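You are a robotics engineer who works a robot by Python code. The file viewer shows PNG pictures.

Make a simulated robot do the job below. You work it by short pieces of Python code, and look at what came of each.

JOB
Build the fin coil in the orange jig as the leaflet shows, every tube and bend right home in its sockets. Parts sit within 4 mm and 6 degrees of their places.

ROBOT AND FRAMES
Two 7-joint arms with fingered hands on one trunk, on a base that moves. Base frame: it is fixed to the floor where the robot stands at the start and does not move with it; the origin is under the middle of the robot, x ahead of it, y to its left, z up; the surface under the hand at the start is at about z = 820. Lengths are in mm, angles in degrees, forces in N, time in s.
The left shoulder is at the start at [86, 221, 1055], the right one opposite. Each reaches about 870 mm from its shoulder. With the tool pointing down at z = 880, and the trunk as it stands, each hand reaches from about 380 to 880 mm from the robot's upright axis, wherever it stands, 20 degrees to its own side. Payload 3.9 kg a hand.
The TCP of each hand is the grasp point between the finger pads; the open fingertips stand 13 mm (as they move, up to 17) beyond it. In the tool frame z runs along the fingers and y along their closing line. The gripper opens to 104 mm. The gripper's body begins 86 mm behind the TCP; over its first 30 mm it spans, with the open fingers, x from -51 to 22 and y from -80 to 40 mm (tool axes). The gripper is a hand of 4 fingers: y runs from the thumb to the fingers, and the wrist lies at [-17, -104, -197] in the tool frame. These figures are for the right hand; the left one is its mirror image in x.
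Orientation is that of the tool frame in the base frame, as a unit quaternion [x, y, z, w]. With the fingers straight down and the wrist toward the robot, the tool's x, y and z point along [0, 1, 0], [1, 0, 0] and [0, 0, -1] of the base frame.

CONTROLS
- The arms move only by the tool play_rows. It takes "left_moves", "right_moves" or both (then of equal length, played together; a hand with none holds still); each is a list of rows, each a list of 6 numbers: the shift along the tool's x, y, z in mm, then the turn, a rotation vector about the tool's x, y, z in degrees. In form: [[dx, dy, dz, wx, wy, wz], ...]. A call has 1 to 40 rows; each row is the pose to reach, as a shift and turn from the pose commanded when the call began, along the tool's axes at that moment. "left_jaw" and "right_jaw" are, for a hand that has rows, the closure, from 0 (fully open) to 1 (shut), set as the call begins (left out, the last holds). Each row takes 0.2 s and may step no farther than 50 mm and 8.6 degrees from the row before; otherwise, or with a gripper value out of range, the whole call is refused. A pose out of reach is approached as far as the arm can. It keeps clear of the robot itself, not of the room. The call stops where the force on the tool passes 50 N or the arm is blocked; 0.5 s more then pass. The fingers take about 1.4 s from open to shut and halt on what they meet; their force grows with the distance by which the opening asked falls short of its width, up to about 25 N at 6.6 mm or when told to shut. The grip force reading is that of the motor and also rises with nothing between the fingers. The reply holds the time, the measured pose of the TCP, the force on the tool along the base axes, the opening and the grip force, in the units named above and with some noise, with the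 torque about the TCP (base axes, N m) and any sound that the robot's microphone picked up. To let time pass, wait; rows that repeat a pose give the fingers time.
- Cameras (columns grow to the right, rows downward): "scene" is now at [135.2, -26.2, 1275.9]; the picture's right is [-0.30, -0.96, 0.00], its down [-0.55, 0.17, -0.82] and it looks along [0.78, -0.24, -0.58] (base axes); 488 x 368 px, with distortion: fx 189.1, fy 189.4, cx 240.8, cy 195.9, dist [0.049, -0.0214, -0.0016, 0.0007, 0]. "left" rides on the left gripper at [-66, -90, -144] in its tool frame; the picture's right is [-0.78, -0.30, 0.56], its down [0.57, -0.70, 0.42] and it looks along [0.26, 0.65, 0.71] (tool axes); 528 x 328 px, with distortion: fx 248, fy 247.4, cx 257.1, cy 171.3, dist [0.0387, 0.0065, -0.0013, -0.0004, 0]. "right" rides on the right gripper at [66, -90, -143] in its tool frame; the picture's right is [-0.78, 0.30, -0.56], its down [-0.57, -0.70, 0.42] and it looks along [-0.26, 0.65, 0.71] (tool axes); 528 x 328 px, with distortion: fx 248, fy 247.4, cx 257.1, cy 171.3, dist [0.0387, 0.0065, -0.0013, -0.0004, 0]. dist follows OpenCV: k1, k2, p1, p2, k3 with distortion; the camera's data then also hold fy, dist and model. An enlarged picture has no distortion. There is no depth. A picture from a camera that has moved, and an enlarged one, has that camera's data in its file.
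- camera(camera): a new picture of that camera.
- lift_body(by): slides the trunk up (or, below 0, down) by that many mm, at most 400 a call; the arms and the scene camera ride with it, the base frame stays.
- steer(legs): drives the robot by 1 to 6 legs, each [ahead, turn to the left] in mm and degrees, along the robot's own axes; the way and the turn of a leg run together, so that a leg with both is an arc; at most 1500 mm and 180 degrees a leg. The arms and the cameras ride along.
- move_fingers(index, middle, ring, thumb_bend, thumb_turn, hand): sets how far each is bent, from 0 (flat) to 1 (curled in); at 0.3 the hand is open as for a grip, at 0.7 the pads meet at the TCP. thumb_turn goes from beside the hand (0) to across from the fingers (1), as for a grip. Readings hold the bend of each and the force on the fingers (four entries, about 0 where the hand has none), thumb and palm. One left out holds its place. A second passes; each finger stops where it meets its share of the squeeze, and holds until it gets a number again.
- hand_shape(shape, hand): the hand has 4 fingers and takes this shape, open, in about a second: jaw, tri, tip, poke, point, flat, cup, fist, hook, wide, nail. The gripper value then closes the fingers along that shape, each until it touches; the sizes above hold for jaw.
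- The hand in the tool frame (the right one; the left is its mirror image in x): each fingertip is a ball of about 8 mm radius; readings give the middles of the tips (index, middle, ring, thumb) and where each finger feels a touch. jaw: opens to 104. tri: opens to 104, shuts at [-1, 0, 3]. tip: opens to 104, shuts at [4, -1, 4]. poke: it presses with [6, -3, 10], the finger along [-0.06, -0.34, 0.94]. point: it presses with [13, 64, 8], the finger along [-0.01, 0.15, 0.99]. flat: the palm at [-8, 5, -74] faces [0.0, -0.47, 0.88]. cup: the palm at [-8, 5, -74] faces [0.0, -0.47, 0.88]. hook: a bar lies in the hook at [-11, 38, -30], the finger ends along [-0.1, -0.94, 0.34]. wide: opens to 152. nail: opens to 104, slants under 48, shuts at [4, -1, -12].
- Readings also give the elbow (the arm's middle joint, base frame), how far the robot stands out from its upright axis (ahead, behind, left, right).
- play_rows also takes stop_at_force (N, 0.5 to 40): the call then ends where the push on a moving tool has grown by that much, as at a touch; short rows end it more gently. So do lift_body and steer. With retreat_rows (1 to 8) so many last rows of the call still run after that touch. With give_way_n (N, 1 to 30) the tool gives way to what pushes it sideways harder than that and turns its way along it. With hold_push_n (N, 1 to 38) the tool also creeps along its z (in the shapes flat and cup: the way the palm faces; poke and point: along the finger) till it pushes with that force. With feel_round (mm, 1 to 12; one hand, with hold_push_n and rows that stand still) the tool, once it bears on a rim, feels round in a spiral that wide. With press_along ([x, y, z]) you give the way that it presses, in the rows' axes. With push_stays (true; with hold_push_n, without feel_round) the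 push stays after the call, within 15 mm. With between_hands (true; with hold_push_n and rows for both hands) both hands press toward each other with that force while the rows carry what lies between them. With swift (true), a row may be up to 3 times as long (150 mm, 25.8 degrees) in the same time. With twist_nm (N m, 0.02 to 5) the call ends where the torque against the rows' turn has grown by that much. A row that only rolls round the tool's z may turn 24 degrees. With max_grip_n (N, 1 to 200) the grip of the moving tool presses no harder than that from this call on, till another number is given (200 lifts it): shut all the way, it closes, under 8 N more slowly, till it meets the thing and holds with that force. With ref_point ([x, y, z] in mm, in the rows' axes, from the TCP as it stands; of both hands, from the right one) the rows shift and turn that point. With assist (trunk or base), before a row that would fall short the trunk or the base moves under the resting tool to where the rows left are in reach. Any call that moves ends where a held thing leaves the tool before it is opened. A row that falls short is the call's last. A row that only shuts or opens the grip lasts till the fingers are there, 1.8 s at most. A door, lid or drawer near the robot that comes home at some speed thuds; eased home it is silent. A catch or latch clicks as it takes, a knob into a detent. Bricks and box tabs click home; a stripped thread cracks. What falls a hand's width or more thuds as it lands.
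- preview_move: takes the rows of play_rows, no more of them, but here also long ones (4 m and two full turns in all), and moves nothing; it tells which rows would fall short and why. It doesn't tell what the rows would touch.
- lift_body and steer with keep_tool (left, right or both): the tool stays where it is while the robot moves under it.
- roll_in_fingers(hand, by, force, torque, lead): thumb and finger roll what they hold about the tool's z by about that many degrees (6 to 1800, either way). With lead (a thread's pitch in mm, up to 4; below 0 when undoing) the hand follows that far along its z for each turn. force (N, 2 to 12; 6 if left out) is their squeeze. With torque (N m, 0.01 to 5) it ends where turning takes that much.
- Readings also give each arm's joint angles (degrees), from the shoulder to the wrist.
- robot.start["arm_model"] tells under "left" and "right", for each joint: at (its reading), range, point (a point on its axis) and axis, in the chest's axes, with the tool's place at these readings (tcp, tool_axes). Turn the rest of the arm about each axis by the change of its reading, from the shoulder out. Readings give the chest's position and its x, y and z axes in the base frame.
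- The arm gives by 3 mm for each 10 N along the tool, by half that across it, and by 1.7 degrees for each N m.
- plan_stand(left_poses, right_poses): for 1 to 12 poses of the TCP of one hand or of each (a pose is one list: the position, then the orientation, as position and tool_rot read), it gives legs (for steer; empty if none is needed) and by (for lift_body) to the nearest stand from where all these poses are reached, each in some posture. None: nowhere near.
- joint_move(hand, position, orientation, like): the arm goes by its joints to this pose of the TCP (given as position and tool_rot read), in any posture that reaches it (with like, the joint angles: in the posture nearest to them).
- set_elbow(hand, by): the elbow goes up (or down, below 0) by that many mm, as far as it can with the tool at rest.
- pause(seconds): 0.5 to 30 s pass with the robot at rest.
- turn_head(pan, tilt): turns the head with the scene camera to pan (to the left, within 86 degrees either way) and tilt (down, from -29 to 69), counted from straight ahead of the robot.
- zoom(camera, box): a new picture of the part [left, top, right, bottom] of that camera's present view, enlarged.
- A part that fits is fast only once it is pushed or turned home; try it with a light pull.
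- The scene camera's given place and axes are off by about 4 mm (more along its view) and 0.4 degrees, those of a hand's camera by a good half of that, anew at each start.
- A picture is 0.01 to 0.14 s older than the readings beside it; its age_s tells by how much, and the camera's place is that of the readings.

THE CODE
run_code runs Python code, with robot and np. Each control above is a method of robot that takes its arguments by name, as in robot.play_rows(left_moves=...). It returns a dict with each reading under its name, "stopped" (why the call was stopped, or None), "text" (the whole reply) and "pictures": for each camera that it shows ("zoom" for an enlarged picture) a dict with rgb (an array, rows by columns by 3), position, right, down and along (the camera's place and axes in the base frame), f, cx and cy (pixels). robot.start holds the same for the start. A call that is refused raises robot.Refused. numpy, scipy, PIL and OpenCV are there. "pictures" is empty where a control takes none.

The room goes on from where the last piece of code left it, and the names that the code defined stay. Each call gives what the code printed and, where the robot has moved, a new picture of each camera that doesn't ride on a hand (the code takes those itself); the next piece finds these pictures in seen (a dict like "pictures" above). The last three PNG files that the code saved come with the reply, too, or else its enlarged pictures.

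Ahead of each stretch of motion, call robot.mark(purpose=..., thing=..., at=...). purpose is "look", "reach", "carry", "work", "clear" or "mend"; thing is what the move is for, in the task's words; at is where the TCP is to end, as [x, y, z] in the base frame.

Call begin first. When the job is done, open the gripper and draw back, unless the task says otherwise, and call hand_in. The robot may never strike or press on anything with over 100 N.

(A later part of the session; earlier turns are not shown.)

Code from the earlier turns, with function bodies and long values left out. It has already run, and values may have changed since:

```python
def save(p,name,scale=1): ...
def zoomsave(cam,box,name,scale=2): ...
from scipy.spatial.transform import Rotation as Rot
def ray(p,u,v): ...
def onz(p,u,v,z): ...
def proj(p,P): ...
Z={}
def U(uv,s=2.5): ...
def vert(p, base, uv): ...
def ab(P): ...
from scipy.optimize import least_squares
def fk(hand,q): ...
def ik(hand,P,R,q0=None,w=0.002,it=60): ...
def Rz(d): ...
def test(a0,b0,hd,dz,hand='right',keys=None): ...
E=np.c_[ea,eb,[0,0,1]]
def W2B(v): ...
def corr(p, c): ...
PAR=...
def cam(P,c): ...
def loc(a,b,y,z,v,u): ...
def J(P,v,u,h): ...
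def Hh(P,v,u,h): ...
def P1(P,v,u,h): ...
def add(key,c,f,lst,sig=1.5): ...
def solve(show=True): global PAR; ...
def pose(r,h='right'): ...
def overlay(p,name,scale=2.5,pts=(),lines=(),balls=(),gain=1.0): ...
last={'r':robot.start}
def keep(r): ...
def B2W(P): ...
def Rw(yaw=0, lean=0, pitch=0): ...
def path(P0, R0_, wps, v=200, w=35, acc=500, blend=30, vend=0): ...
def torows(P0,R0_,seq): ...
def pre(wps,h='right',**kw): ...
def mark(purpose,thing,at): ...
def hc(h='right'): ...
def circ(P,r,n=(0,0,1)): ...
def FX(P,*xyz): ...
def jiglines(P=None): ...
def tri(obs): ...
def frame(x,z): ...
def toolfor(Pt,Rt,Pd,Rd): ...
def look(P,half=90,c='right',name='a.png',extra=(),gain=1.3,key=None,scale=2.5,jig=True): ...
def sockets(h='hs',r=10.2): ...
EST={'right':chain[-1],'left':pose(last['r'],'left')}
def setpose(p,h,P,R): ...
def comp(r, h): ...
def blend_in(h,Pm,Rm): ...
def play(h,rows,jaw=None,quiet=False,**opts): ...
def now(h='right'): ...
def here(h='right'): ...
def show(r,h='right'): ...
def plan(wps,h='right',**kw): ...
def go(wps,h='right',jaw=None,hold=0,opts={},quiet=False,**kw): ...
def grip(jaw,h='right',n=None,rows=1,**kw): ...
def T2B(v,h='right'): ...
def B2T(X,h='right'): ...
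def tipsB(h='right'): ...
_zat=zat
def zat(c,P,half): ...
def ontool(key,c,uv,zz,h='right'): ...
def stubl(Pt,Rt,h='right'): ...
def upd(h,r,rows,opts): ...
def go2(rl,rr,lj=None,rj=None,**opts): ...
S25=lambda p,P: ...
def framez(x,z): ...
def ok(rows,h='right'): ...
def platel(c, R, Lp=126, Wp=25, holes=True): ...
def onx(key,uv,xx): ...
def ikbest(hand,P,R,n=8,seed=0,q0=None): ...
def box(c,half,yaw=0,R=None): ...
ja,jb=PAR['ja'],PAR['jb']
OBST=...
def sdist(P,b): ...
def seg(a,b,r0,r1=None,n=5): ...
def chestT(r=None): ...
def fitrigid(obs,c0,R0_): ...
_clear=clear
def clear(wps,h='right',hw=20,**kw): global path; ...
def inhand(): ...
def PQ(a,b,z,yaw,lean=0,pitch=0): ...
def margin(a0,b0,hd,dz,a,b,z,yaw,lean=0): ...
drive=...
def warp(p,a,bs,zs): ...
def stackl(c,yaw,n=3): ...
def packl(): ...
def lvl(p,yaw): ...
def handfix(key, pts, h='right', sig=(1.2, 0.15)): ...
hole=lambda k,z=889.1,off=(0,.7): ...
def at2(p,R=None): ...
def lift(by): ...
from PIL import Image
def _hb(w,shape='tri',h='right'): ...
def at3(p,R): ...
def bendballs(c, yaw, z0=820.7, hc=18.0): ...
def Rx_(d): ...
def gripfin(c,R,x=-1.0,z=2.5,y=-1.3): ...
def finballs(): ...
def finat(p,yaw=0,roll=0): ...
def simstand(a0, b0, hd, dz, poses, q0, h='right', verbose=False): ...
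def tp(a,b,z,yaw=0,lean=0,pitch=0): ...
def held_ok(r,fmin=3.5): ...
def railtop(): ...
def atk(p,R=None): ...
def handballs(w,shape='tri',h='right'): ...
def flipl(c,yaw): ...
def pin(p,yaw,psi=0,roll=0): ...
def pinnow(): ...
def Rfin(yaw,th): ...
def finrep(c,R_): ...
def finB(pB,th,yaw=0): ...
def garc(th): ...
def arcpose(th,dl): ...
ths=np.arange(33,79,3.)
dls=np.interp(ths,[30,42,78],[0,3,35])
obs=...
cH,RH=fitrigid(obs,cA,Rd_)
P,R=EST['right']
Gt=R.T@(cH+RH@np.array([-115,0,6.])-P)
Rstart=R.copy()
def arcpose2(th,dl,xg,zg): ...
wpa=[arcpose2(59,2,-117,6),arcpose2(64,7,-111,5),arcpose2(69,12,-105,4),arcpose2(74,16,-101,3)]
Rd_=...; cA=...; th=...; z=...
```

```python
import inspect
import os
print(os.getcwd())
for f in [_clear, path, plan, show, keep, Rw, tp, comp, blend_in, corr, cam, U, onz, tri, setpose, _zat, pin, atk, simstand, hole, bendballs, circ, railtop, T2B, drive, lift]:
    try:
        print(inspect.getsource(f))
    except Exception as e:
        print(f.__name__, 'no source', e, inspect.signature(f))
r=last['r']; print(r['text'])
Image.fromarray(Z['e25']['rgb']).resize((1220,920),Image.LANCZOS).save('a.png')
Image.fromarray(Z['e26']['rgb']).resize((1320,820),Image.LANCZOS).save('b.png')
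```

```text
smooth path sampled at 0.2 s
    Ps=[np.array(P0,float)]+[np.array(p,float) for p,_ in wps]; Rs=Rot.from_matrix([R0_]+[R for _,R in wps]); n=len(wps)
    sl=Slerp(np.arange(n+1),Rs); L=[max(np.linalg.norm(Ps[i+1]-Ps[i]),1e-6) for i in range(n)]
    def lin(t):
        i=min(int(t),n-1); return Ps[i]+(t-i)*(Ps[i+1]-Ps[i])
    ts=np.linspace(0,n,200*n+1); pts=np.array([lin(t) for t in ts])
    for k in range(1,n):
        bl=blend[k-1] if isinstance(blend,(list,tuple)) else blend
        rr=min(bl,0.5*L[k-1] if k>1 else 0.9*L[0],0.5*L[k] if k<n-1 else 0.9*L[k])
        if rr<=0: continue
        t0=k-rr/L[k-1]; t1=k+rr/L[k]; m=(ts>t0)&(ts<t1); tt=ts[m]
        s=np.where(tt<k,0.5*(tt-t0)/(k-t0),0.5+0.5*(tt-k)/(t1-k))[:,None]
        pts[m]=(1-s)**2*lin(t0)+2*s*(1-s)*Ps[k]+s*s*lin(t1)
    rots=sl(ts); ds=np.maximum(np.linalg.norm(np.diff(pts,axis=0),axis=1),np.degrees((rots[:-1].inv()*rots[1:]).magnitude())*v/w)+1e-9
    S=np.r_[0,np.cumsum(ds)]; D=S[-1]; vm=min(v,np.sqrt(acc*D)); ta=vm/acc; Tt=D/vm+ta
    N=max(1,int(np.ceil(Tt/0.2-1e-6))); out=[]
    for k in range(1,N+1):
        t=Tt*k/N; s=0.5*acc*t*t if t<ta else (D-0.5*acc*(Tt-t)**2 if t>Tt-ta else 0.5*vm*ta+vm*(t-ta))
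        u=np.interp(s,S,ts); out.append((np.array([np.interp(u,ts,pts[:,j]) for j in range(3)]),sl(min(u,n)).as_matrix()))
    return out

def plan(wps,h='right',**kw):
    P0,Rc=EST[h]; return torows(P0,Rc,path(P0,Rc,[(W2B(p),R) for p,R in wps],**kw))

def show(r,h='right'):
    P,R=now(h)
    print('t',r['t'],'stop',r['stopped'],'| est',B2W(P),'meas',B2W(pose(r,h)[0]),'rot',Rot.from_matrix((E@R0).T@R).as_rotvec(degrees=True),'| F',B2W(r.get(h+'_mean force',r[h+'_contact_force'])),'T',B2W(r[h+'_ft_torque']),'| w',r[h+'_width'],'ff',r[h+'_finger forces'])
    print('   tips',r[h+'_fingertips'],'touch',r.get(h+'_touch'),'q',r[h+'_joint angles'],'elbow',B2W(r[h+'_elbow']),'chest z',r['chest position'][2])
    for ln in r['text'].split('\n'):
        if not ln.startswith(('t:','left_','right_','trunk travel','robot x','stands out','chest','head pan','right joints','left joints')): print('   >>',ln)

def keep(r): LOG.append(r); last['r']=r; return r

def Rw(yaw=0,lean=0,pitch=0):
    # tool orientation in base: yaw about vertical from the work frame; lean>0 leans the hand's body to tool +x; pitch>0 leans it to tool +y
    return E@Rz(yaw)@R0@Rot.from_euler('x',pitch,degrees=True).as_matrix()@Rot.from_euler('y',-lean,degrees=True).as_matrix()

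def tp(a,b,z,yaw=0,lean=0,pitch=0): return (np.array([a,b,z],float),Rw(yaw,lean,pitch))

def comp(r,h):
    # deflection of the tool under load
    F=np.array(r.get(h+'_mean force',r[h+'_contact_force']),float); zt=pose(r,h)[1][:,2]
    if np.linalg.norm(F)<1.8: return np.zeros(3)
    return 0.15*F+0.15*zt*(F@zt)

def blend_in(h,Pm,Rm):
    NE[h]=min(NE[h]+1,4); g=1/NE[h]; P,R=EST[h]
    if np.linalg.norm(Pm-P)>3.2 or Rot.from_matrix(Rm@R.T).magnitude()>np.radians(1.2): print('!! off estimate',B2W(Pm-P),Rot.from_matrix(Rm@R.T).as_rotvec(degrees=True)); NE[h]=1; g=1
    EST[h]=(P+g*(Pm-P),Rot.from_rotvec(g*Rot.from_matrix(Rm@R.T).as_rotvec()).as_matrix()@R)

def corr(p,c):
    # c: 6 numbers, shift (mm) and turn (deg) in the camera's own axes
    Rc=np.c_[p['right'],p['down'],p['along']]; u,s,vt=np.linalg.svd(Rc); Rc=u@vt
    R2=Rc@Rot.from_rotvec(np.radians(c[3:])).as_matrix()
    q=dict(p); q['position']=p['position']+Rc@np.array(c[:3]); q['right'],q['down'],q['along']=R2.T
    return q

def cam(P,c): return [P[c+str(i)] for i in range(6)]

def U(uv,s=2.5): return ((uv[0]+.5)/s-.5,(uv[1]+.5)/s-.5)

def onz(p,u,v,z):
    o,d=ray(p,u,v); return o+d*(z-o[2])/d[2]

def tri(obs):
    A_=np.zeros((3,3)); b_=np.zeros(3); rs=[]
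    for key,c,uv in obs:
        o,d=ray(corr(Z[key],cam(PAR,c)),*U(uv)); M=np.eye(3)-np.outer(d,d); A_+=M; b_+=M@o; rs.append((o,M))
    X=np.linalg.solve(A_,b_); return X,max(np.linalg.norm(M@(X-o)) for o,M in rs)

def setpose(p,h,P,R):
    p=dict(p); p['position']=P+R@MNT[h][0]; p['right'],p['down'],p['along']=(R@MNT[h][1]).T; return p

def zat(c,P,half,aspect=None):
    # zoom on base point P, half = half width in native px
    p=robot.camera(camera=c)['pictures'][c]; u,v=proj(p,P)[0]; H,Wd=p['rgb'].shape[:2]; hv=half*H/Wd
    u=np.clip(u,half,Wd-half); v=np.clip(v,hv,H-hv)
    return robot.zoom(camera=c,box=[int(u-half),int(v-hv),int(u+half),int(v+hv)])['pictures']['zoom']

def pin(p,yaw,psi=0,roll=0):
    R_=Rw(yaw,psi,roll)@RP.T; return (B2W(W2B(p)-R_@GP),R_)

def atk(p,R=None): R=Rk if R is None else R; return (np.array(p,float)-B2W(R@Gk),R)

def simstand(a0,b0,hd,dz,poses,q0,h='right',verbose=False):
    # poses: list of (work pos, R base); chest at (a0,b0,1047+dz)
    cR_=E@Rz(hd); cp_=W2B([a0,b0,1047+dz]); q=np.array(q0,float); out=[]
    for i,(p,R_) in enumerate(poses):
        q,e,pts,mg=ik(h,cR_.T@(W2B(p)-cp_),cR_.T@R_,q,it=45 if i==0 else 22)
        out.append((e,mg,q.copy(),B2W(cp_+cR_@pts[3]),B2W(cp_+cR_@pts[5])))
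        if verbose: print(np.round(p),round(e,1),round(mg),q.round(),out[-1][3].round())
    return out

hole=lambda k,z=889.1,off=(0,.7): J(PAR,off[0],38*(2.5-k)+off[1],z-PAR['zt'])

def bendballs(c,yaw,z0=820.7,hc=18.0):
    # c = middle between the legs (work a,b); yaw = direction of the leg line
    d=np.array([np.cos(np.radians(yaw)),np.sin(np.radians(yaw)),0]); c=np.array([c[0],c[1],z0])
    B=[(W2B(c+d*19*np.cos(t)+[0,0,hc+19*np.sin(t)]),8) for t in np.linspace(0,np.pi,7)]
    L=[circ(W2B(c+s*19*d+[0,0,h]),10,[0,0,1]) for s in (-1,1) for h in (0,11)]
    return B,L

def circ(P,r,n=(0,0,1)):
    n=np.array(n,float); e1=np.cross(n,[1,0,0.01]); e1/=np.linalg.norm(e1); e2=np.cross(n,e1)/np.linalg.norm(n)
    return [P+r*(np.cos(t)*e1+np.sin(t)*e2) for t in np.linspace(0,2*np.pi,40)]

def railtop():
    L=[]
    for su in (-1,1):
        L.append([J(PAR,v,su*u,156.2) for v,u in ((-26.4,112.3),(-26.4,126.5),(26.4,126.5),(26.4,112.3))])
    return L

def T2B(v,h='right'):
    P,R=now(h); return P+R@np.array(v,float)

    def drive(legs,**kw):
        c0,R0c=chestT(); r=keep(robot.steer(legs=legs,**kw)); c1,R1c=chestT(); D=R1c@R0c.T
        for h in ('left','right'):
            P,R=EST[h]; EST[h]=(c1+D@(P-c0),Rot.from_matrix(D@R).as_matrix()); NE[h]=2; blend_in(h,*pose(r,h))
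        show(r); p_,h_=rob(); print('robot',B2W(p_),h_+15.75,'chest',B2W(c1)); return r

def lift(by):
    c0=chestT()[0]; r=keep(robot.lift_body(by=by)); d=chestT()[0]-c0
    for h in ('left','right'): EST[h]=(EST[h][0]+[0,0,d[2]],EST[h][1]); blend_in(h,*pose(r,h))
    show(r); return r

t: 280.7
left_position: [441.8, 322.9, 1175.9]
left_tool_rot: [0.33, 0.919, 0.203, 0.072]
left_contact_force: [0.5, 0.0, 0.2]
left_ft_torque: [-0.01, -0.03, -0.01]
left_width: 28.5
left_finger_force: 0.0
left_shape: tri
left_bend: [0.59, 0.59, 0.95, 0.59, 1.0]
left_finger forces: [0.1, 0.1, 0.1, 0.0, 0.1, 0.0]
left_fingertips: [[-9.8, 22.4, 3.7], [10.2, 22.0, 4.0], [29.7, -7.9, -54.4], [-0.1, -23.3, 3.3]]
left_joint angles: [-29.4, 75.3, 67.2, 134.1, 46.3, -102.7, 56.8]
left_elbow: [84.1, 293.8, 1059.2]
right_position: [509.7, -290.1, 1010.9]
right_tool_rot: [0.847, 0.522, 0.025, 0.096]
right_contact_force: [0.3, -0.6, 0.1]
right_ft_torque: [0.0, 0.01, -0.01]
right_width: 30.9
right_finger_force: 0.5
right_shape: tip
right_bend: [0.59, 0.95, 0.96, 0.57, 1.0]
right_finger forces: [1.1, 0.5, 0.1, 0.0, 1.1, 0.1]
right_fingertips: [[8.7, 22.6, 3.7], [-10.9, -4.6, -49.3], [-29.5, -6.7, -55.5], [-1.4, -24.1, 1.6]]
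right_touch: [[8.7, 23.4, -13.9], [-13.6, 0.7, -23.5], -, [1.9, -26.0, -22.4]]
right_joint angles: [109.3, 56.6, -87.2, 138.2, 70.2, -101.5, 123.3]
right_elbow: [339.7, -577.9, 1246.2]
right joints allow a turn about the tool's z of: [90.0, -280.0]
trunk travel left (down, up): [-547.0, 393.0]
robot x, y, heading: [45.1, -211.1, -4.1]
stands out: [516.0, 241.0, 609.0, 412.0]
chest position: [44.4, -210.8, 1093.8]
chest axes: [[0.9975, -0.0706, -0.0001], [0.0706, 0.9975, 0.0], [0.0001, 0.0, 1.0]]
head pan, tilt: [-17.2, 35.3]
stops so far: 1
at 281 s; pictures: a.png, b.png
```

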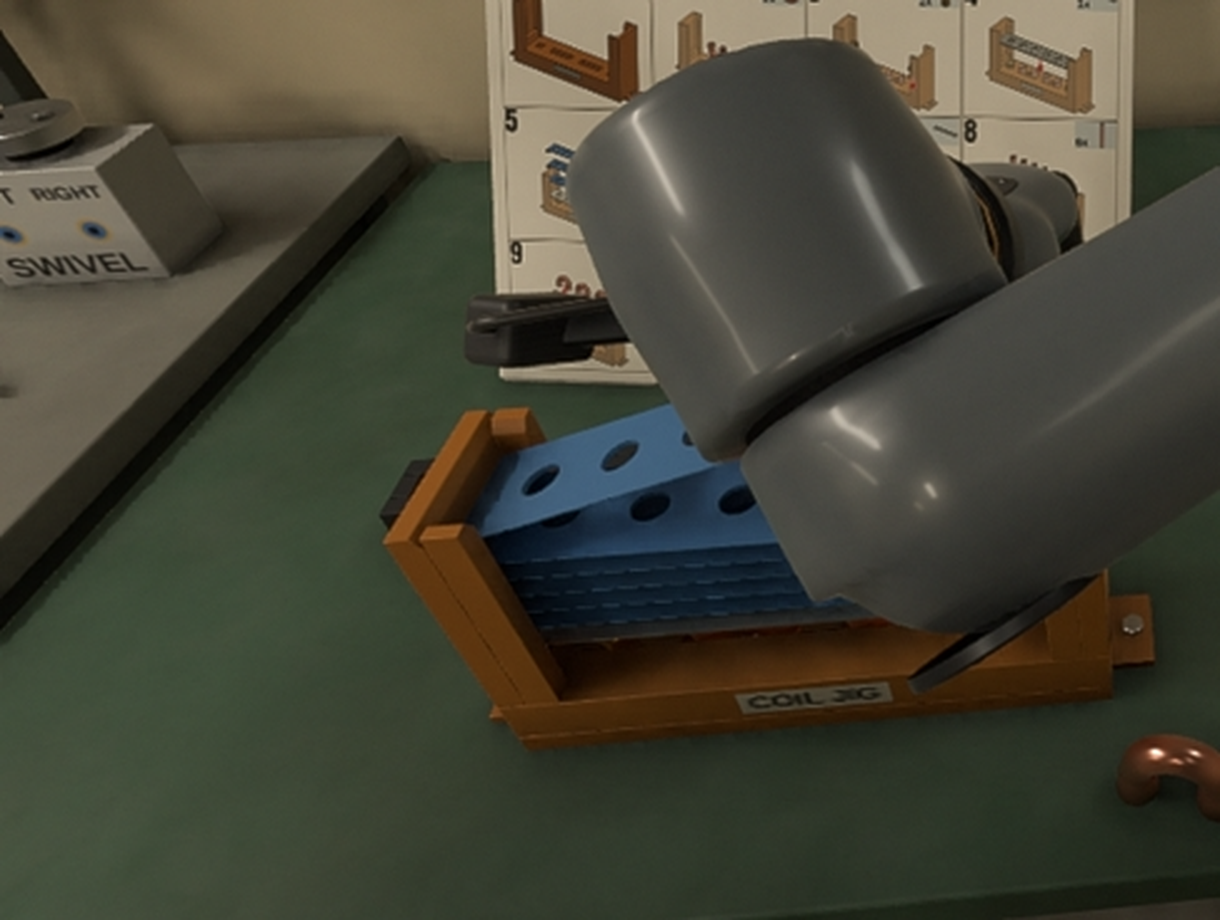

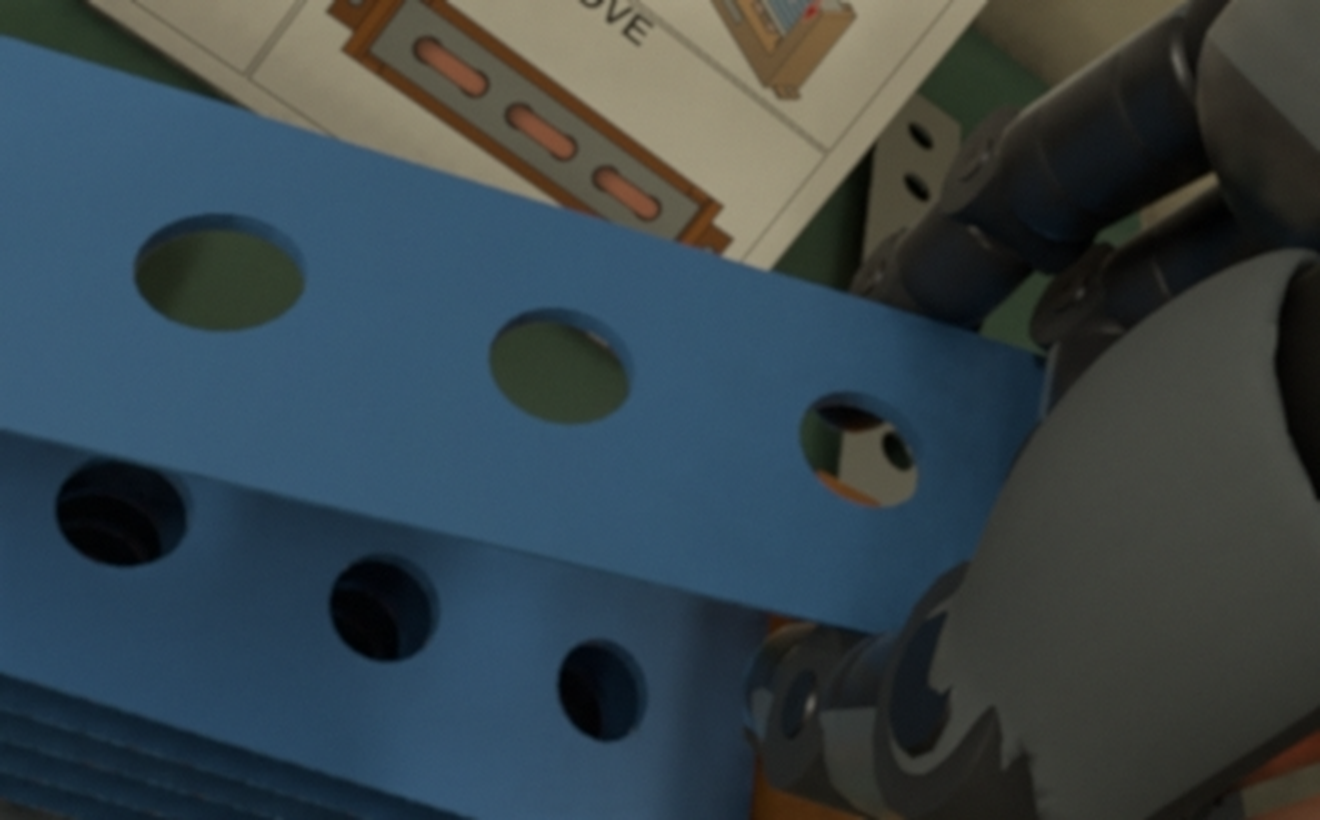

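```python
obs=[('e25','scene',(541,479),(95,0,0)),('e25','scene',(619,455),(57,0,0)),('e26','right',(860,449),(-95,0,0)),('e26','right',(560,366),(-57,0,0)),('e26','right',(220,272),(-19,0,0))]
def fitfin(obs,edges,c0,R0_):
    cs={k:corr(Z[k],cam(PAR,c)) for k,c,_,_ in obs+edges}
    def res(x):
        R=Rot.from_rotvec(x[3:],degrees=True).as_matrix()@R0_; c=c0+x[:3]
        o=[(proj(cs[k],c+R@np.array(pt,float))[0]-U(uv))*2.5 for k,cc,uv,pt in obs]
        for k,cc,uv,yy in edges:
            L=proj(cs[k],np.array([c+R@np.array([x_,yy,0]) for x_ in np.linspace(-126,20 if cc=='right' else 126,120)]))
            p=np.array(U(uv)); i=np.argmin(np.linalg.norm(L-p,axis=1)); i=min(i,len(L)-2); d=L[i+1]-L[i]; d/=np.linalg.norm(d)
            o.append([2.5*(d[0]*(p-L[i])[1]-d[1]*(p-L[i])[0])])
        return np.concatenate(o)
    s=least_squares(res,np.zeros(6)); print('rms px',np.sqrt((s.fun**2).mean()),s.fun.round(1))
    return c0+s.x[:3],Rot.from_rotvec(s.x[3:],degrees=True).as_matrix()@R0_
edges=[('e26','right',(5,36),25),('e26','right',(1000,345),25),('e26','right',(5,431),-25),('e26','right',(800,618),-25),('e25','scene',(500,532),-25),('e25','scene',(700,470),-25),('e25','scene',(650,412),25)]
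cF,RF=fitfin(obs,edges,W2B([ja,-40,995]),Rfin(0,73))
finrep(cF,RF)
P,R=now(); 
for nm,pt in [('A near',(-126,-25,0)),('A far',(-126,25,0)),('A near foot',(-126,-25,11.57)),('A far foot',(-126,25,11.57)),('B near',(126,-25,0)),('B far',(126,25,0)),('B near foot',(126,-25,11.57)),('B far foot',(126,25,11.57))]:
    X=cF+RF@np.array(pt); print(nm,B2W(X),'tool',R.T@(X-P))
for t in last['r']['right_touch']:
    if t is not None: print('touch in fin',RF.T@(P+R@np.array(t)-cF),B2W(P+R@np.array(t)))
for t in last['r']['right_fingertips']: print('tip',B2W(P+R@np.array(t)))
overlay(corr(Z['e25'],cam(PAR,'scene')),'a.png',2.5,lines=platel(cF,RF)+railtop())
overlay(corr(Z['e26'],cam(PAR,'right')),'b.png',2.5,lines=platel(cF,RF)+railtop())
```

```text
rms px 2.5753116652909127 [-2.4  5.  -0.8  4.7  0.5  1.2  1.1 -0.2  0.4 -2.3 -1.6  1.5 -3.6  1.8  2.6  4.3  2. ]
A [ 566.4 -154.8 1035.8] B [567.   85.6 960.3] x [ 0.    0.95 -0.3 ] y [ 1.   -0.01 -0.02] yaw -0.5 tilt 72.6
balls in fin [array([-100.3,   27.6,   17.4]), array([-99.7, -19.7,  24.6])]
A near [ 541.36 -154.59 1036.36] tool [-21.41 -19.69 -28.49]
A far [ 591.35 -155.07 1035.29] tool [-12.    28.45 -18.85]
A near foot [ 541.09 -158.06 1025.32] tool [-24.23 -21.37 -17.4 ]
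A far foot [ 591.08 -158.53 1024.25] tool [-14.81  26.78  -7.75]
B near [542.03  85.82 960.83] tool [218.37 -77.04  23.66]
B far [592.02  85.35 959.76] tool [227.78 -28.9   33.31]
B near foot [541.76  82.36 949.8 ] tool [215.55 -78.72  34.76]
B far foot [591.75  81.88 948.73] tool [224.97 -30.57  44.41]
touch in fin [-104.13   24.98    0.44] [ 591.38 -134.34 1028.32]
touch in fin [-122.17   -2.93   -0.06] [ 563.44 -151.13 1034.8 ]
touch in fin [-101.12  -25.51    1.09] [ 540.9  -131.18 1027.87]
tip [ 593.62 -135.81 1010.9 ]
tip [ 554.44 -145.16 1058.97]
tip [ 547.7  -162.41 1065.72]
tip [ 546.19 -136.96 1004.87]
at 281 s; pictures: a.png, b.png
```

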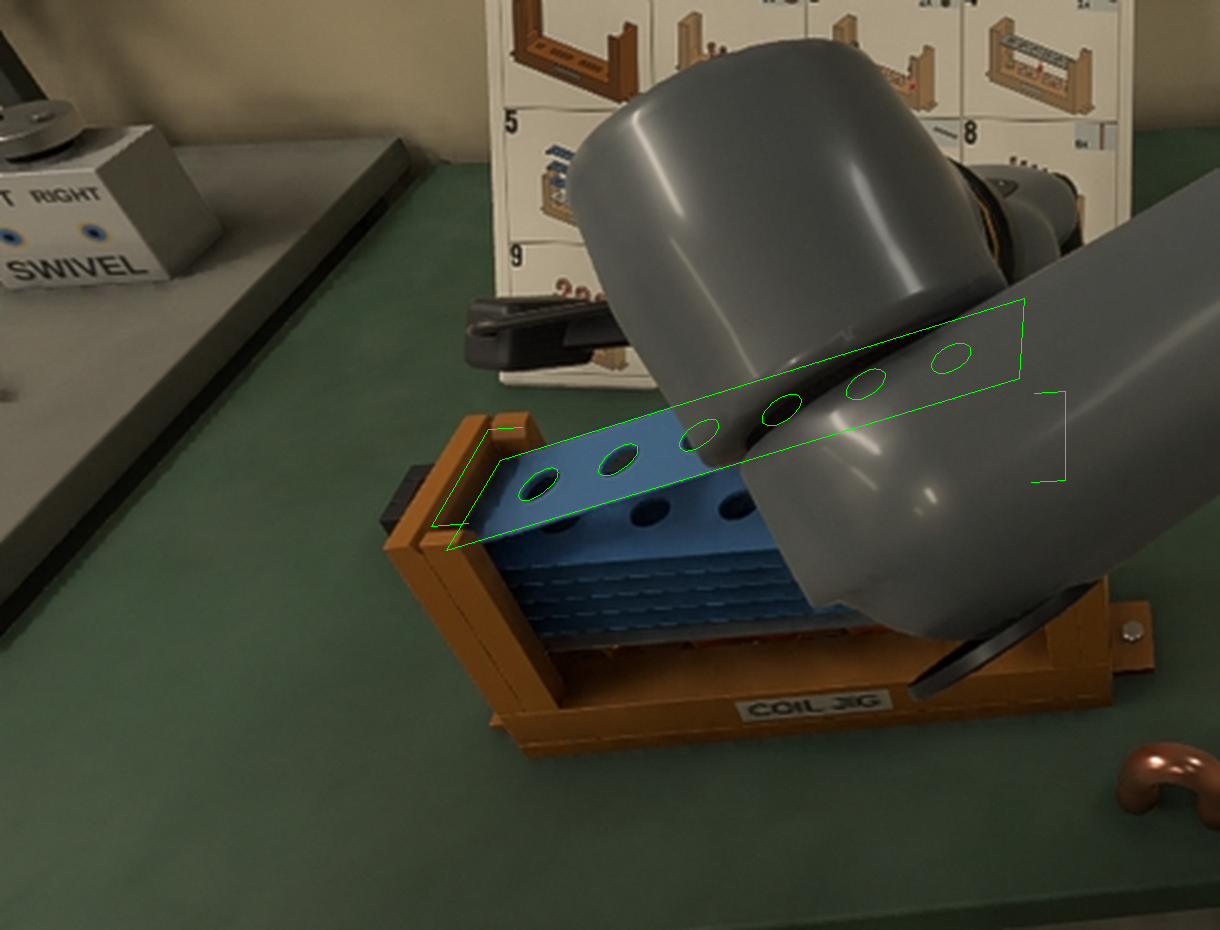

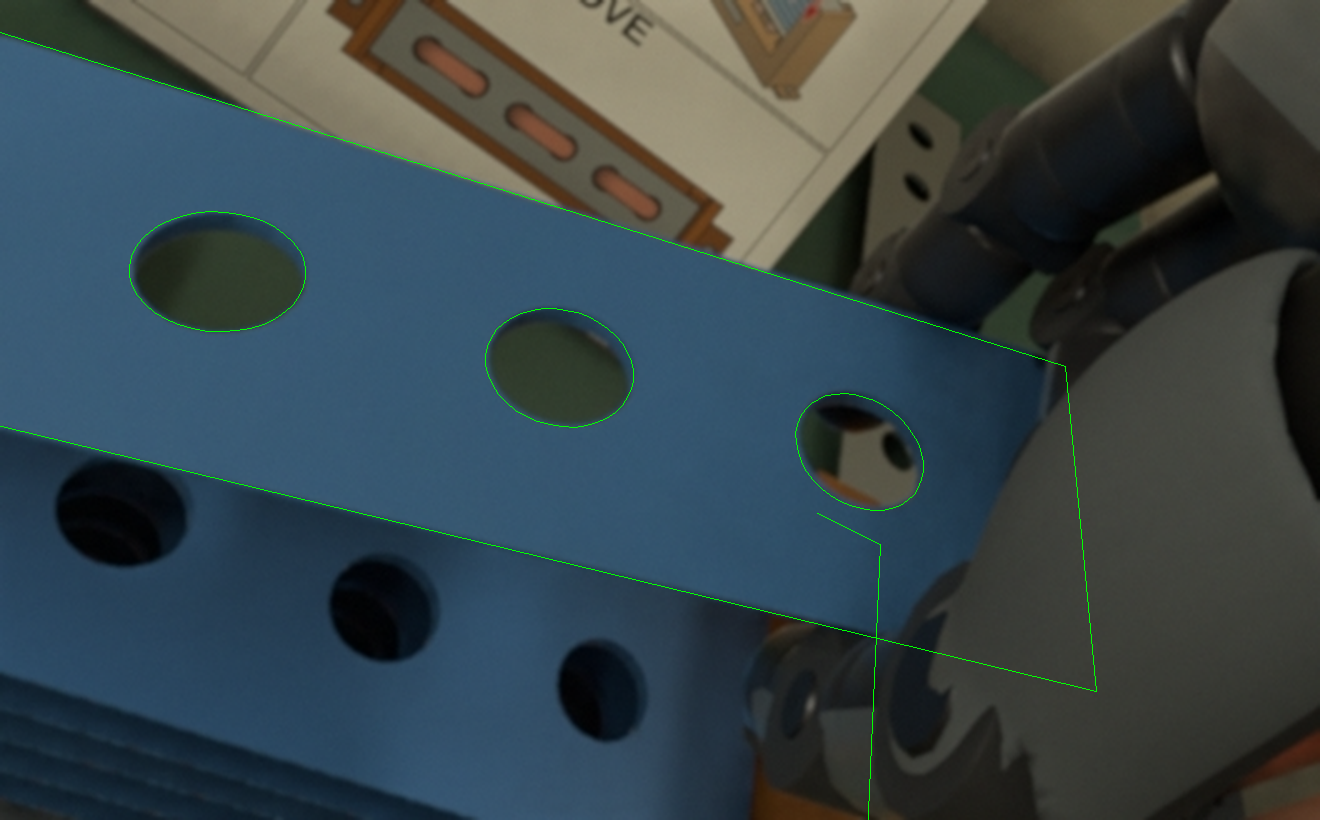

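```python
P,R=now()
tgt=(here()+np.array([0.2,-4.5,-45.0]),R)
print(clear([tgt],hw=31,shape='tip',v=30))
for k,t in enumerate(last['r']['right_fingertips']): print(tgt[0]+B2W(R@np.array(t)))
```

```text
8 rows; near: {('rail-11', 'index'): (4.4, 7), ('rail-1-1', 'thumb'): (7.0, 7), ('coil', 'thumb'): (2.3, 7)} | end q [ 106.   55.  -93.  139.   63. -100.  127.]
True
[ 593.82 -140.31  965.9 ]
[ 554.64 -149.66 1013.97]
[ 547.9  -166.91 1020.72]
[ 546.39 -141.46  959.87]
at 281 s; pictures: scene
```

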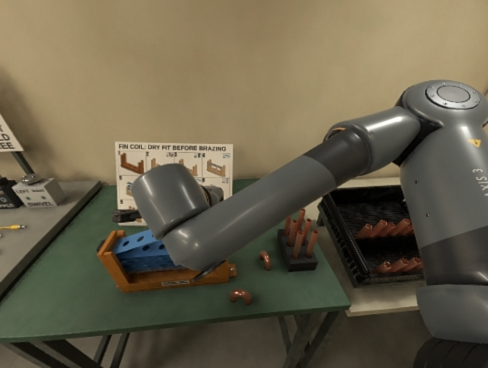

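```python
mark('mend','last fin',tgt[0])
r=go([tgt],v=40,opts=dict(stop_at_force=4))
Z['f1']=zat('scene',W2B([ja,jb,950]),90); Z['f2']=setpose(robot.camera(camera='right')['pictures']['right'],'right',*now())
cF2=W2B([ja,jb+0.3,971]); RF2=Rfin(0,84.3)
overlay(corr(Z['f1'],cam(PAR,'scene')),'a.png',2.5,lines=platel(cF2,RF2)+railtop())
overlay(corr(Z['f2'],cam(PAR,'right')),'b.png',2.5,gain=1.3,lines=platel(cF2,RF2)+railtop())
```

```text
t 282.9 stop None | est [ 570.2  -144.12  965.77] meas [ 571.12 -144.01  965.9 ] rot [-10.43  -4.31  10.94] | F [-0.53 -1.08 -0.1 ] T [-0.01 -0.    0.01] | w 30.8 ff [0.9, 0.1, 0.0, 0.0, 1.0, 0.1]
   tips [[9.3, 21.9, 5.7], [-11.3, -3.5, -46.8], [-29.4, -7.1, -55.6], [0.0, -23.5, 1.9]] touch [[8.3, 22.9, -14.2], None, None, [2.5, -26.3, -22.7]] q [105.0, 55.0, -92.0, 139.5, 63.0, -100.4, 127.0] elbow [ 492.49 -460.63 1224.1 ] chest z 1093.8
   >> stops so far: 1
at 283 s; pictures: scene, a.png, b.png
```

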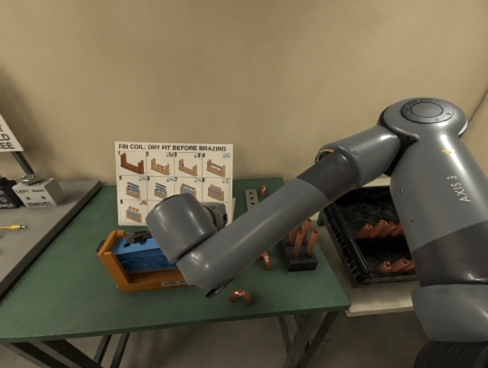

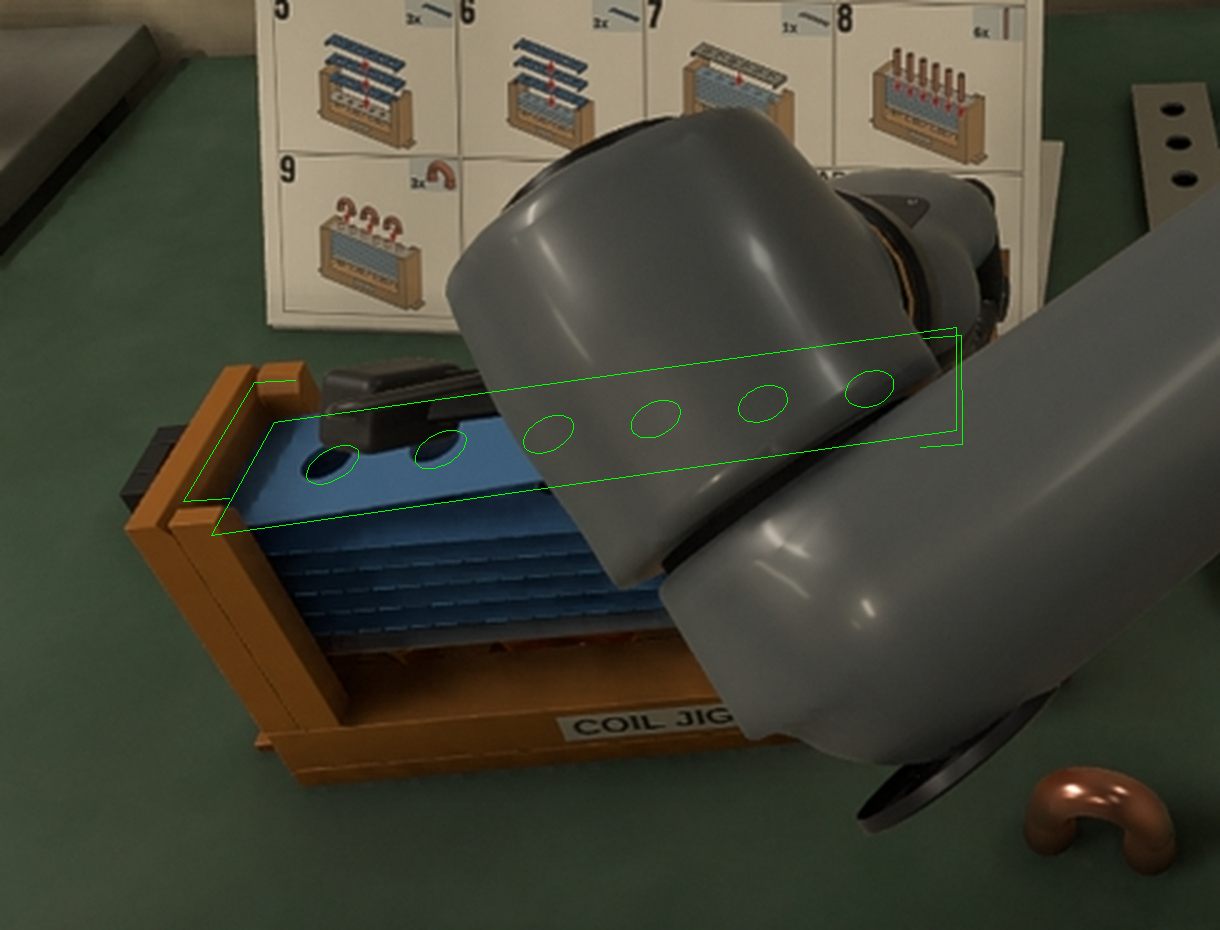

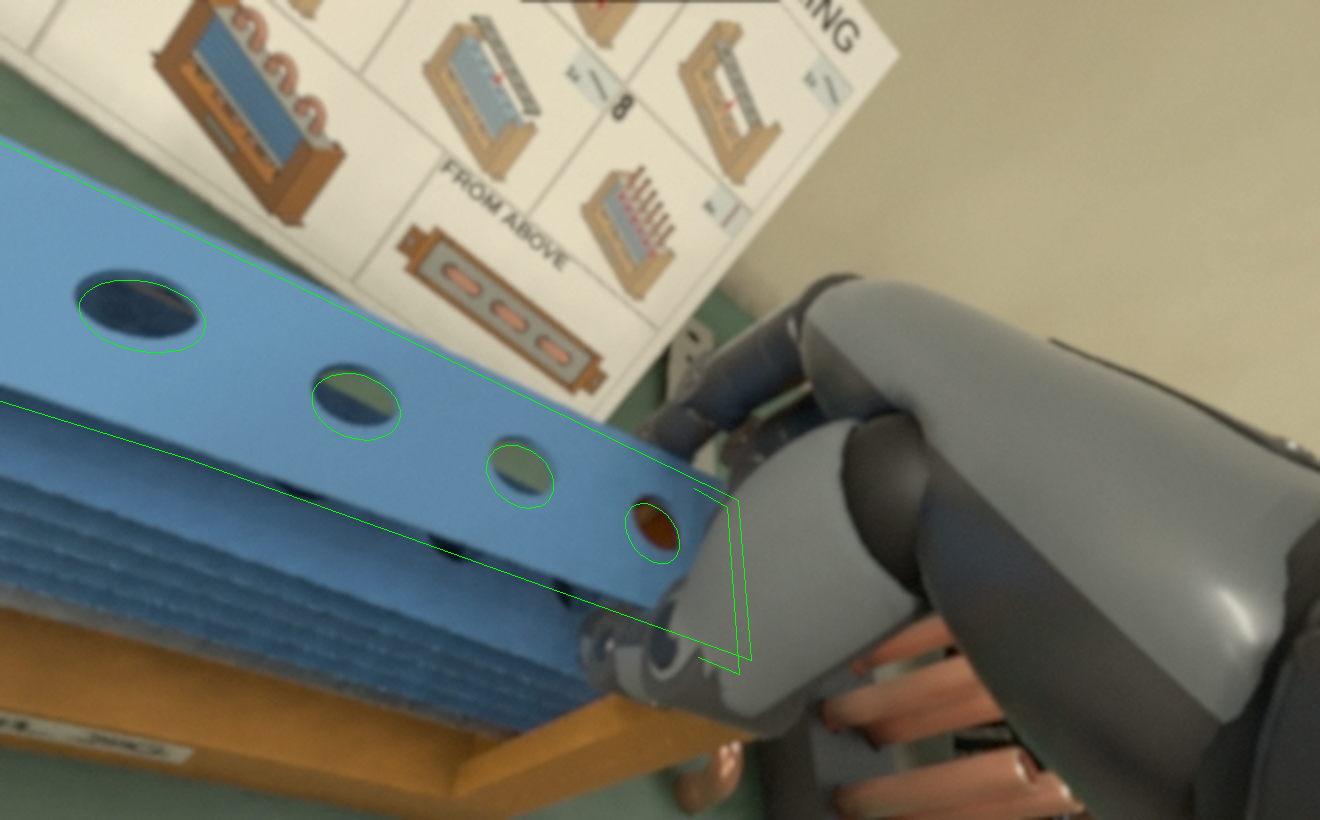

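```python
obs=[('f1','scene',(331,462),(95,0,0)),('f1','scene',(440,446),(57,0,0)),('f2','right',(654,521),(-95,0,0)),('f2','right',(519,465),(-57,0,0)),('f2','right',(355,395),(-19,0,0)),('f2','right',(137,303),(19,0,0))]
cF,RF=fitfin(obs,[('f2','right',(5,136),25),('f2','right',(640,442),25),('f2','right',(5,385),-25),('f2','right',(620,600),-25)],cF2,RF2); finrep(cF,RF)
for nm,pt in [('A near foot',(-126,-25,11.57)),('A far foot',(-126,25,11.57))]: print(nm,B2W(cF+RF@np.array(pt)))
```

```text
rms px 1.0710940696856137 [-0.   0.5 -2.6  0.3  0.   0.8  0.3 -0.8 -1.5 -1.1  2.2  0.7  0.5 -0.3 -0.2  0.7]
A [ 567.6 -165.   987. ] B [568.9  85.2 956.7] x [ 0.01  0.99 -0.12] y [ 1.   -0.01  0.  ] yaw -0.3 tilt 83.1
balls in fin [array([-97.8,  26.3,  20.1]), array([-98.1, -20. ,  24.2])]
A near foot [ 542.63 -166.23  975.38]
A far foot [ 592.63 -166.47  975.57]
at 283 s; pictures: none, as the robot has not moved
```

```python
mark('mend','last fin',here())
for j in (0.63,0.56,0.49,0.40):
    r=grip(j,rows=1)
Z['f3']=zat('scene',W2B([ja,jb,950]),90); Z['f4']=setpose(robot.camera(camera='right')['pictures']['right'],'right',*now())
cF2=W2B([ja,jb,958.6]); RF2=Rfin(0,90)
overlay(corr(Z['f3'],cam(PAR,'scene')),'a.png',2.5,lines=platel(cF2,RF2)+railtop())
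overlay(corr(Z['f4'],cam(PAR,'right')),'b.png',2.5,gain=1.3,lines=platel(cF2,RF2)+railtop())
```

```text
t 283.8 stop None | est [ 570.48 -144.    965.83] meas [ 571.02 -144.04  966.1 ] rot [-10.48  -4.31  10.93] | F [-0.2  -0.35  0.1 ] T [ 0.    0.   -0.01] | w 36.5 ff [0.0, 0.1, 0.0, 0.1, 0.1, 0.1]
   tips [[8.6, 24.9, 4.7], [-11.3, -3.5, -46.8], [-29.4, -7.1, -55.6], [-1.1, -28.5, 2.0]] touch None q [105.0, 55.0, -92.0, 139.5, 63.1, -100.4, 127.0] elbow [ 492.49 -460.63 1224.1 ] chest z 1093.8
   >> stops so far: 1
t 284.4 stop None | est [ 570.64 -143.94  965.82] meas [ 571.02 -144.04  966.  ] rot [-10.5   -4.31  10.93] | F [-0.16 -0.07 -0.03] T [-0.02  0.02 -0.01] | w 45.0 ff [0.0, 0.1, 0.0, 0.1, 0.1, 0.1]
   tips [[9.6, 29.6, 4.9], [-10.9, -3.8, -46.7], [-29.1, -6.8, -53.7], [-0.9, -32.9, 2.1]] touch None q [105.0, 55.0, -92.0, 139.5, 63.1, -100.4, 127.0] elbow [ 492.49 -460.63 1224.1 ] chest z 1093.8
   >> stops so far: 1
t 285.1 stop None | est [ 570.71 -143.91  965.81] meas [ 571.02 -144.04  966.  ] rot [-10.52  -4.31  10.92] | F [0.22 0.01 0.07] T [-0.02 -0.01 -0.02] | w 53.9 ff [0.1, 0.0, 0.0, 0.0, 0.2, 0.0]
   tips [[10.0, 33.3, 4.7], [-10.9, -3.8, -46.7], [-29.1, -6.8, -53.7], [0.0, -36.5, 2.9]] touch None q [105.0, 55.0, -92.0, 139.5, 63.1, -100.4, 127.0] elbow [ 492.49 -460.63 1224.1 ] chest z 1093.8
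   >> stops so far: 1
t 285.9 stop None | est [ 570.76 -143.89  965.85] meas [ 571.02 -144.04  966.1 ] rot [-10.53  -4.31  10.92] | F [ 0.    0.24 -0.28] T [-0.01  0.02  0.  ] | w 65.0 ff [0.1, 0.1, 0.1, 0.0, 0.1, 0.1]
   tips [[10.0, 37.7, 4.9], [-10.9, -3.8, -46.7], [-29.1, -6.8, -53.7], [0.3, -39.7, 3.3]] touch None q [105.0, 55.0, -92.0, 139.5, 63.1, -100.4, 127.0] elbow [ 492.49 -460.63 1224.1 ] chest z 1093.8
   >> stops so far: 1
at 286 s; pictures: scene, a.png, b.png
```

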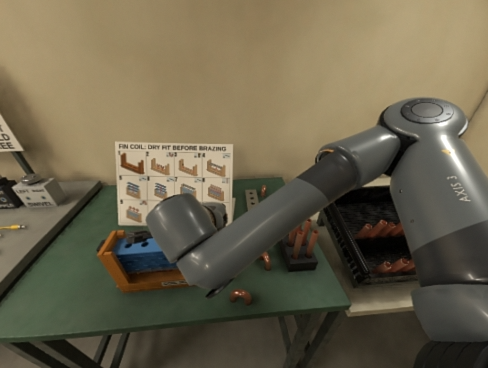

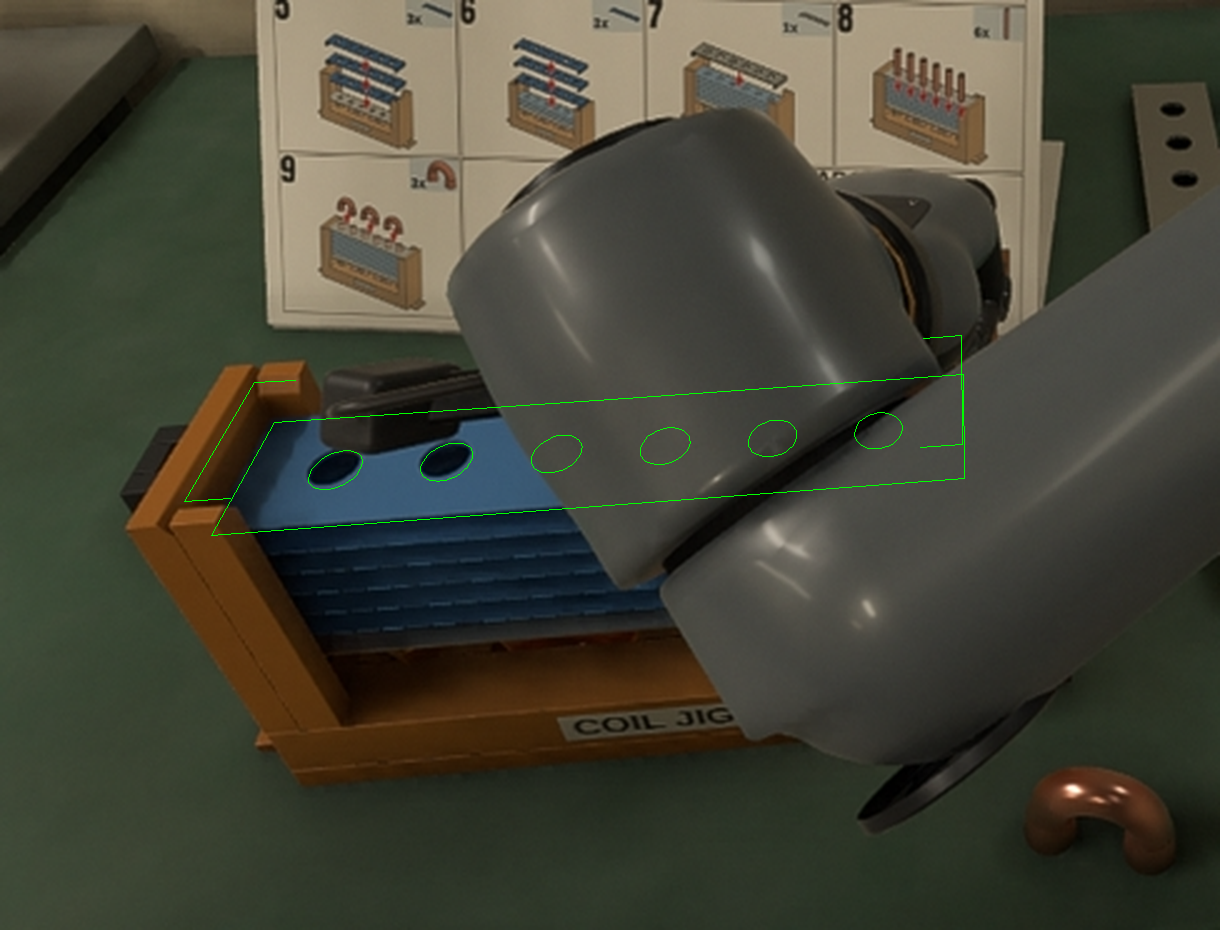

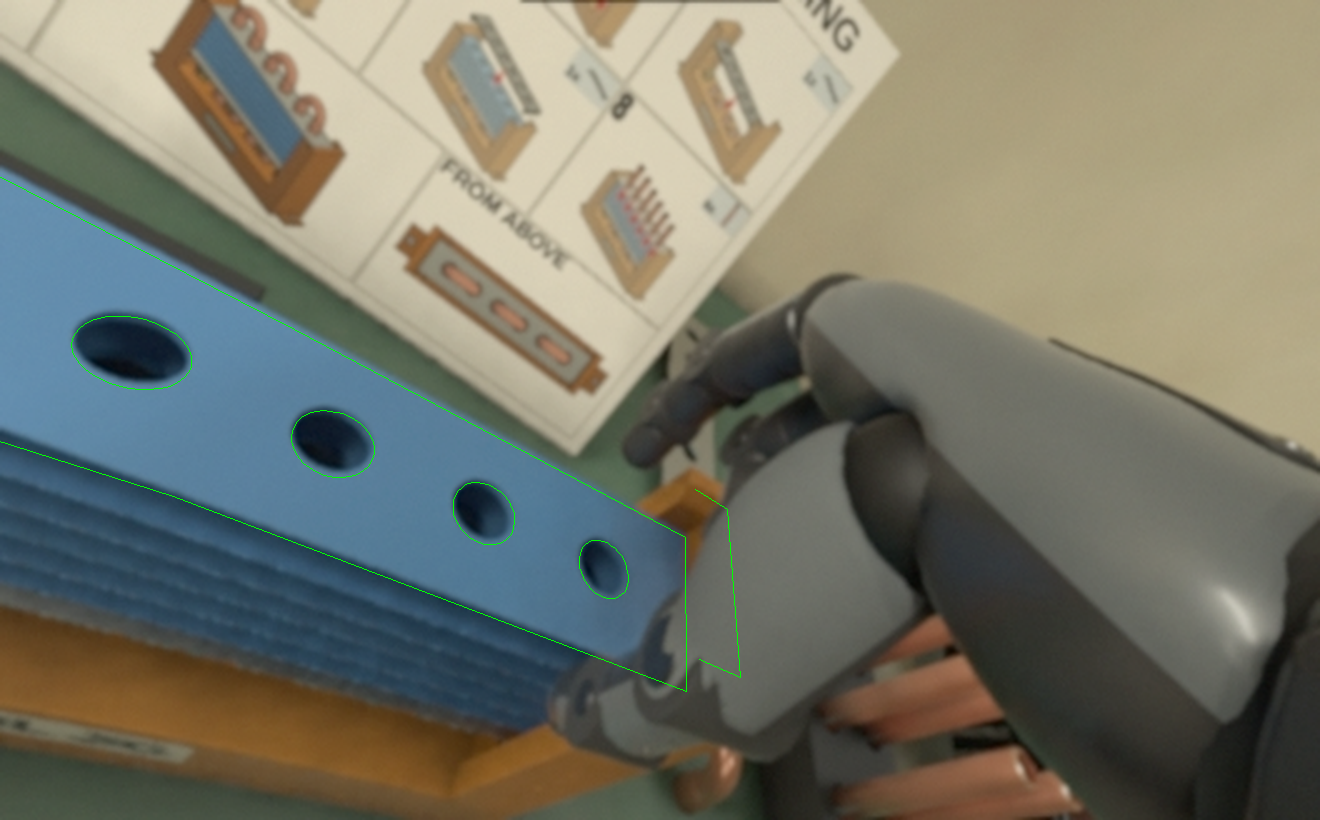

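```python
OBST['coil']=(np.array([ja,jb,917.8]),np.array([25,126,40.8]),np.eye(3))
OBST['bend2']=(np.array([585,-294.4,843.]),np.array([29,10,23.]),Rz(16.3).T if OBST['bend3'][2][0,1]>0 and False else Rz(16.3))
OBST['bend1']=(np.array([480,-210,843.]),np.array([29,10,23.]),Rz(70))
print(OBST['bend3'][2],Rz(-18.5))
wps=[(here()+np.array([-3,4,36]),now()[1]),tp(640,-175,1020,20),tp(745,-285,985,60),tp(838,-306,885,87.8)]
print(clear(wps,hw=64,shape='tip',v=250,w=40))
cp,cR=chestT()
P_,R_=W2B(wps[-1][0]),wps[-1][1]
Pb,rb,nm=handballs(104,'tri','right'); Pa=(P_+Pb@R_.T)@E
for k,b in OBST.items():
    d=sdist(Pa,b)-rb
    if d.min()<30: print(k,d.min(),nm[int(d.argmin())])
```

```text
[[ 0.95  0.32  0.  ]
 [-0.32  0.95 -0.  ]
 [-0.    0.    1.  ]] [[ 0.95  0.32  0.  ]
 [-0.32  0.95 -0.  ]
 [-0.    0.    1.  ]]
16 rows; near: {('leaflet', 'index'): (5.2, 12)} | end q [ 80.  52. -73.  49. 127. -74. -68.]
True
leaflet 16.33154328112058 index
at 286 s; pictures: scene
```

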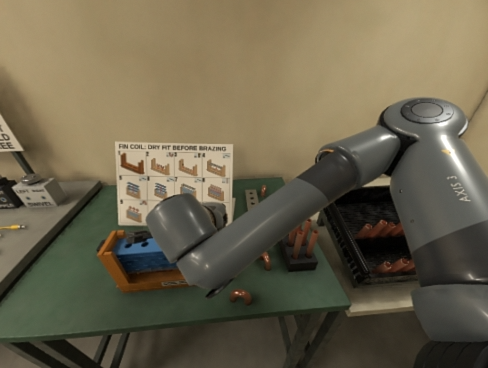

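```python
wps=[(here()+np.array([-3,4,36]),now()[1]),tp(640,-185,1020,22),tp(745,-312,990,62),tp(842,-312,880,87.8)]
ok_=clear(wps,hw=64,shape='tip',v=250,w=40,lim=14)
print(ok_)
```

```text
16 rows; near: {('rail-1-1', 'thumb'): (10.6, 2)} | end q [ 80.  51. -74.  46. 128. -74. -71.]
True
at 286 s; pictures: scene
```

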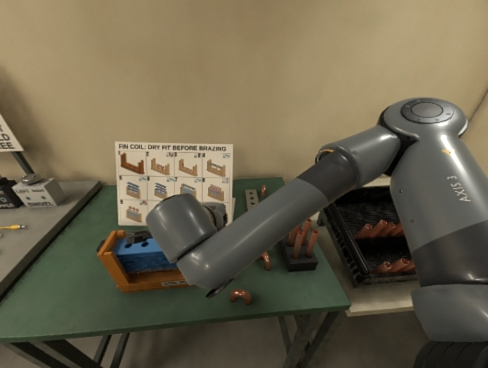

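```python
mark('reach','second grey plate',(846.5,-298.3,834))
r=go(wps,v=250,w=40)
r=keep(robot.hand_shape(shape='tri',hand='right')); show(r)
cP=W2B([846.5,-298.3,832.2]); RPl=Rw(87.8)
Z['g1']=zat('scene',cP,60); Z['g2']=setpose(robot.camera(camera='right')['pictures']['right'],'right',*now()); Z['g3']=zat('scene',W2B([ja,jb,930]),75)
overlay(corr(Z['g1'],cam(PAR,'scene')),'a.png',2.5,gain=1.3,lines=platel(cP,RPl))
overlay(corr(Z['g2'],cam(PAR,'right')),'b.png',2.5,gain=1.3,lines=platel(cP,RPl))
overlay(corr(Z['g3'],cam(PAR,'scene')),'c.png',2.5,gain=1.3,lines=platel(cF2,RF2))
```

```text
t 289.5 stop None | est [ 841.08 -312.62  879.3 ] meas [ 840.27 -313.32  879.  ] rot [ -0.02   0.07 -87.8 ] | F [-0.02  0.82  1.  ] T [-0.02  0.04 -0.03] | w 65.3 ff [0.0, 0.1, 0.0, 0.0, 0.1, 0.0]
   tips [[10.0, 37.7, 4.9], [-10.9, -3.8, -46.7], [-29.1, -6.8, -53.7], [0.3, -39.7, 3.3]] touch None q [79.3, 52.2, -72.7, 48.3, 127.5, -73.9, -69.6] elbow [ 509.81 -478.92 1114.7 ] chest z 1093.8
   >> stops so far: 1
t 290.4 stop None | est [ 841.08 -312.62  879.3 ] meas [ 840.51 -313.46  879.4 ] rot [ -0.02   0.07 -87.8 ] | F [ 0.18 -0.26 -0.2 ] T [-0.01  0.01  0.01] | w 100.7 ff [0.0, 0.0, 0.0, 0.0, 0.0, 0.0]
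   tips [[11.9, 58.4, 3.3], [-10.9, 53.0, 5.5], [-29.1, -6.8, -53.7], [-0.6, -60.3, 1.3]] touch None q [79.3, 52.4, -72.9, 48.6, 127.4, -73.6, -69.4] elbow [ 508.82 -482.42 1116.4 ] chest z 1093.8
   >> stops so far: 1
at 290 s; pictures: scene, a.png, b.png, c.png
```

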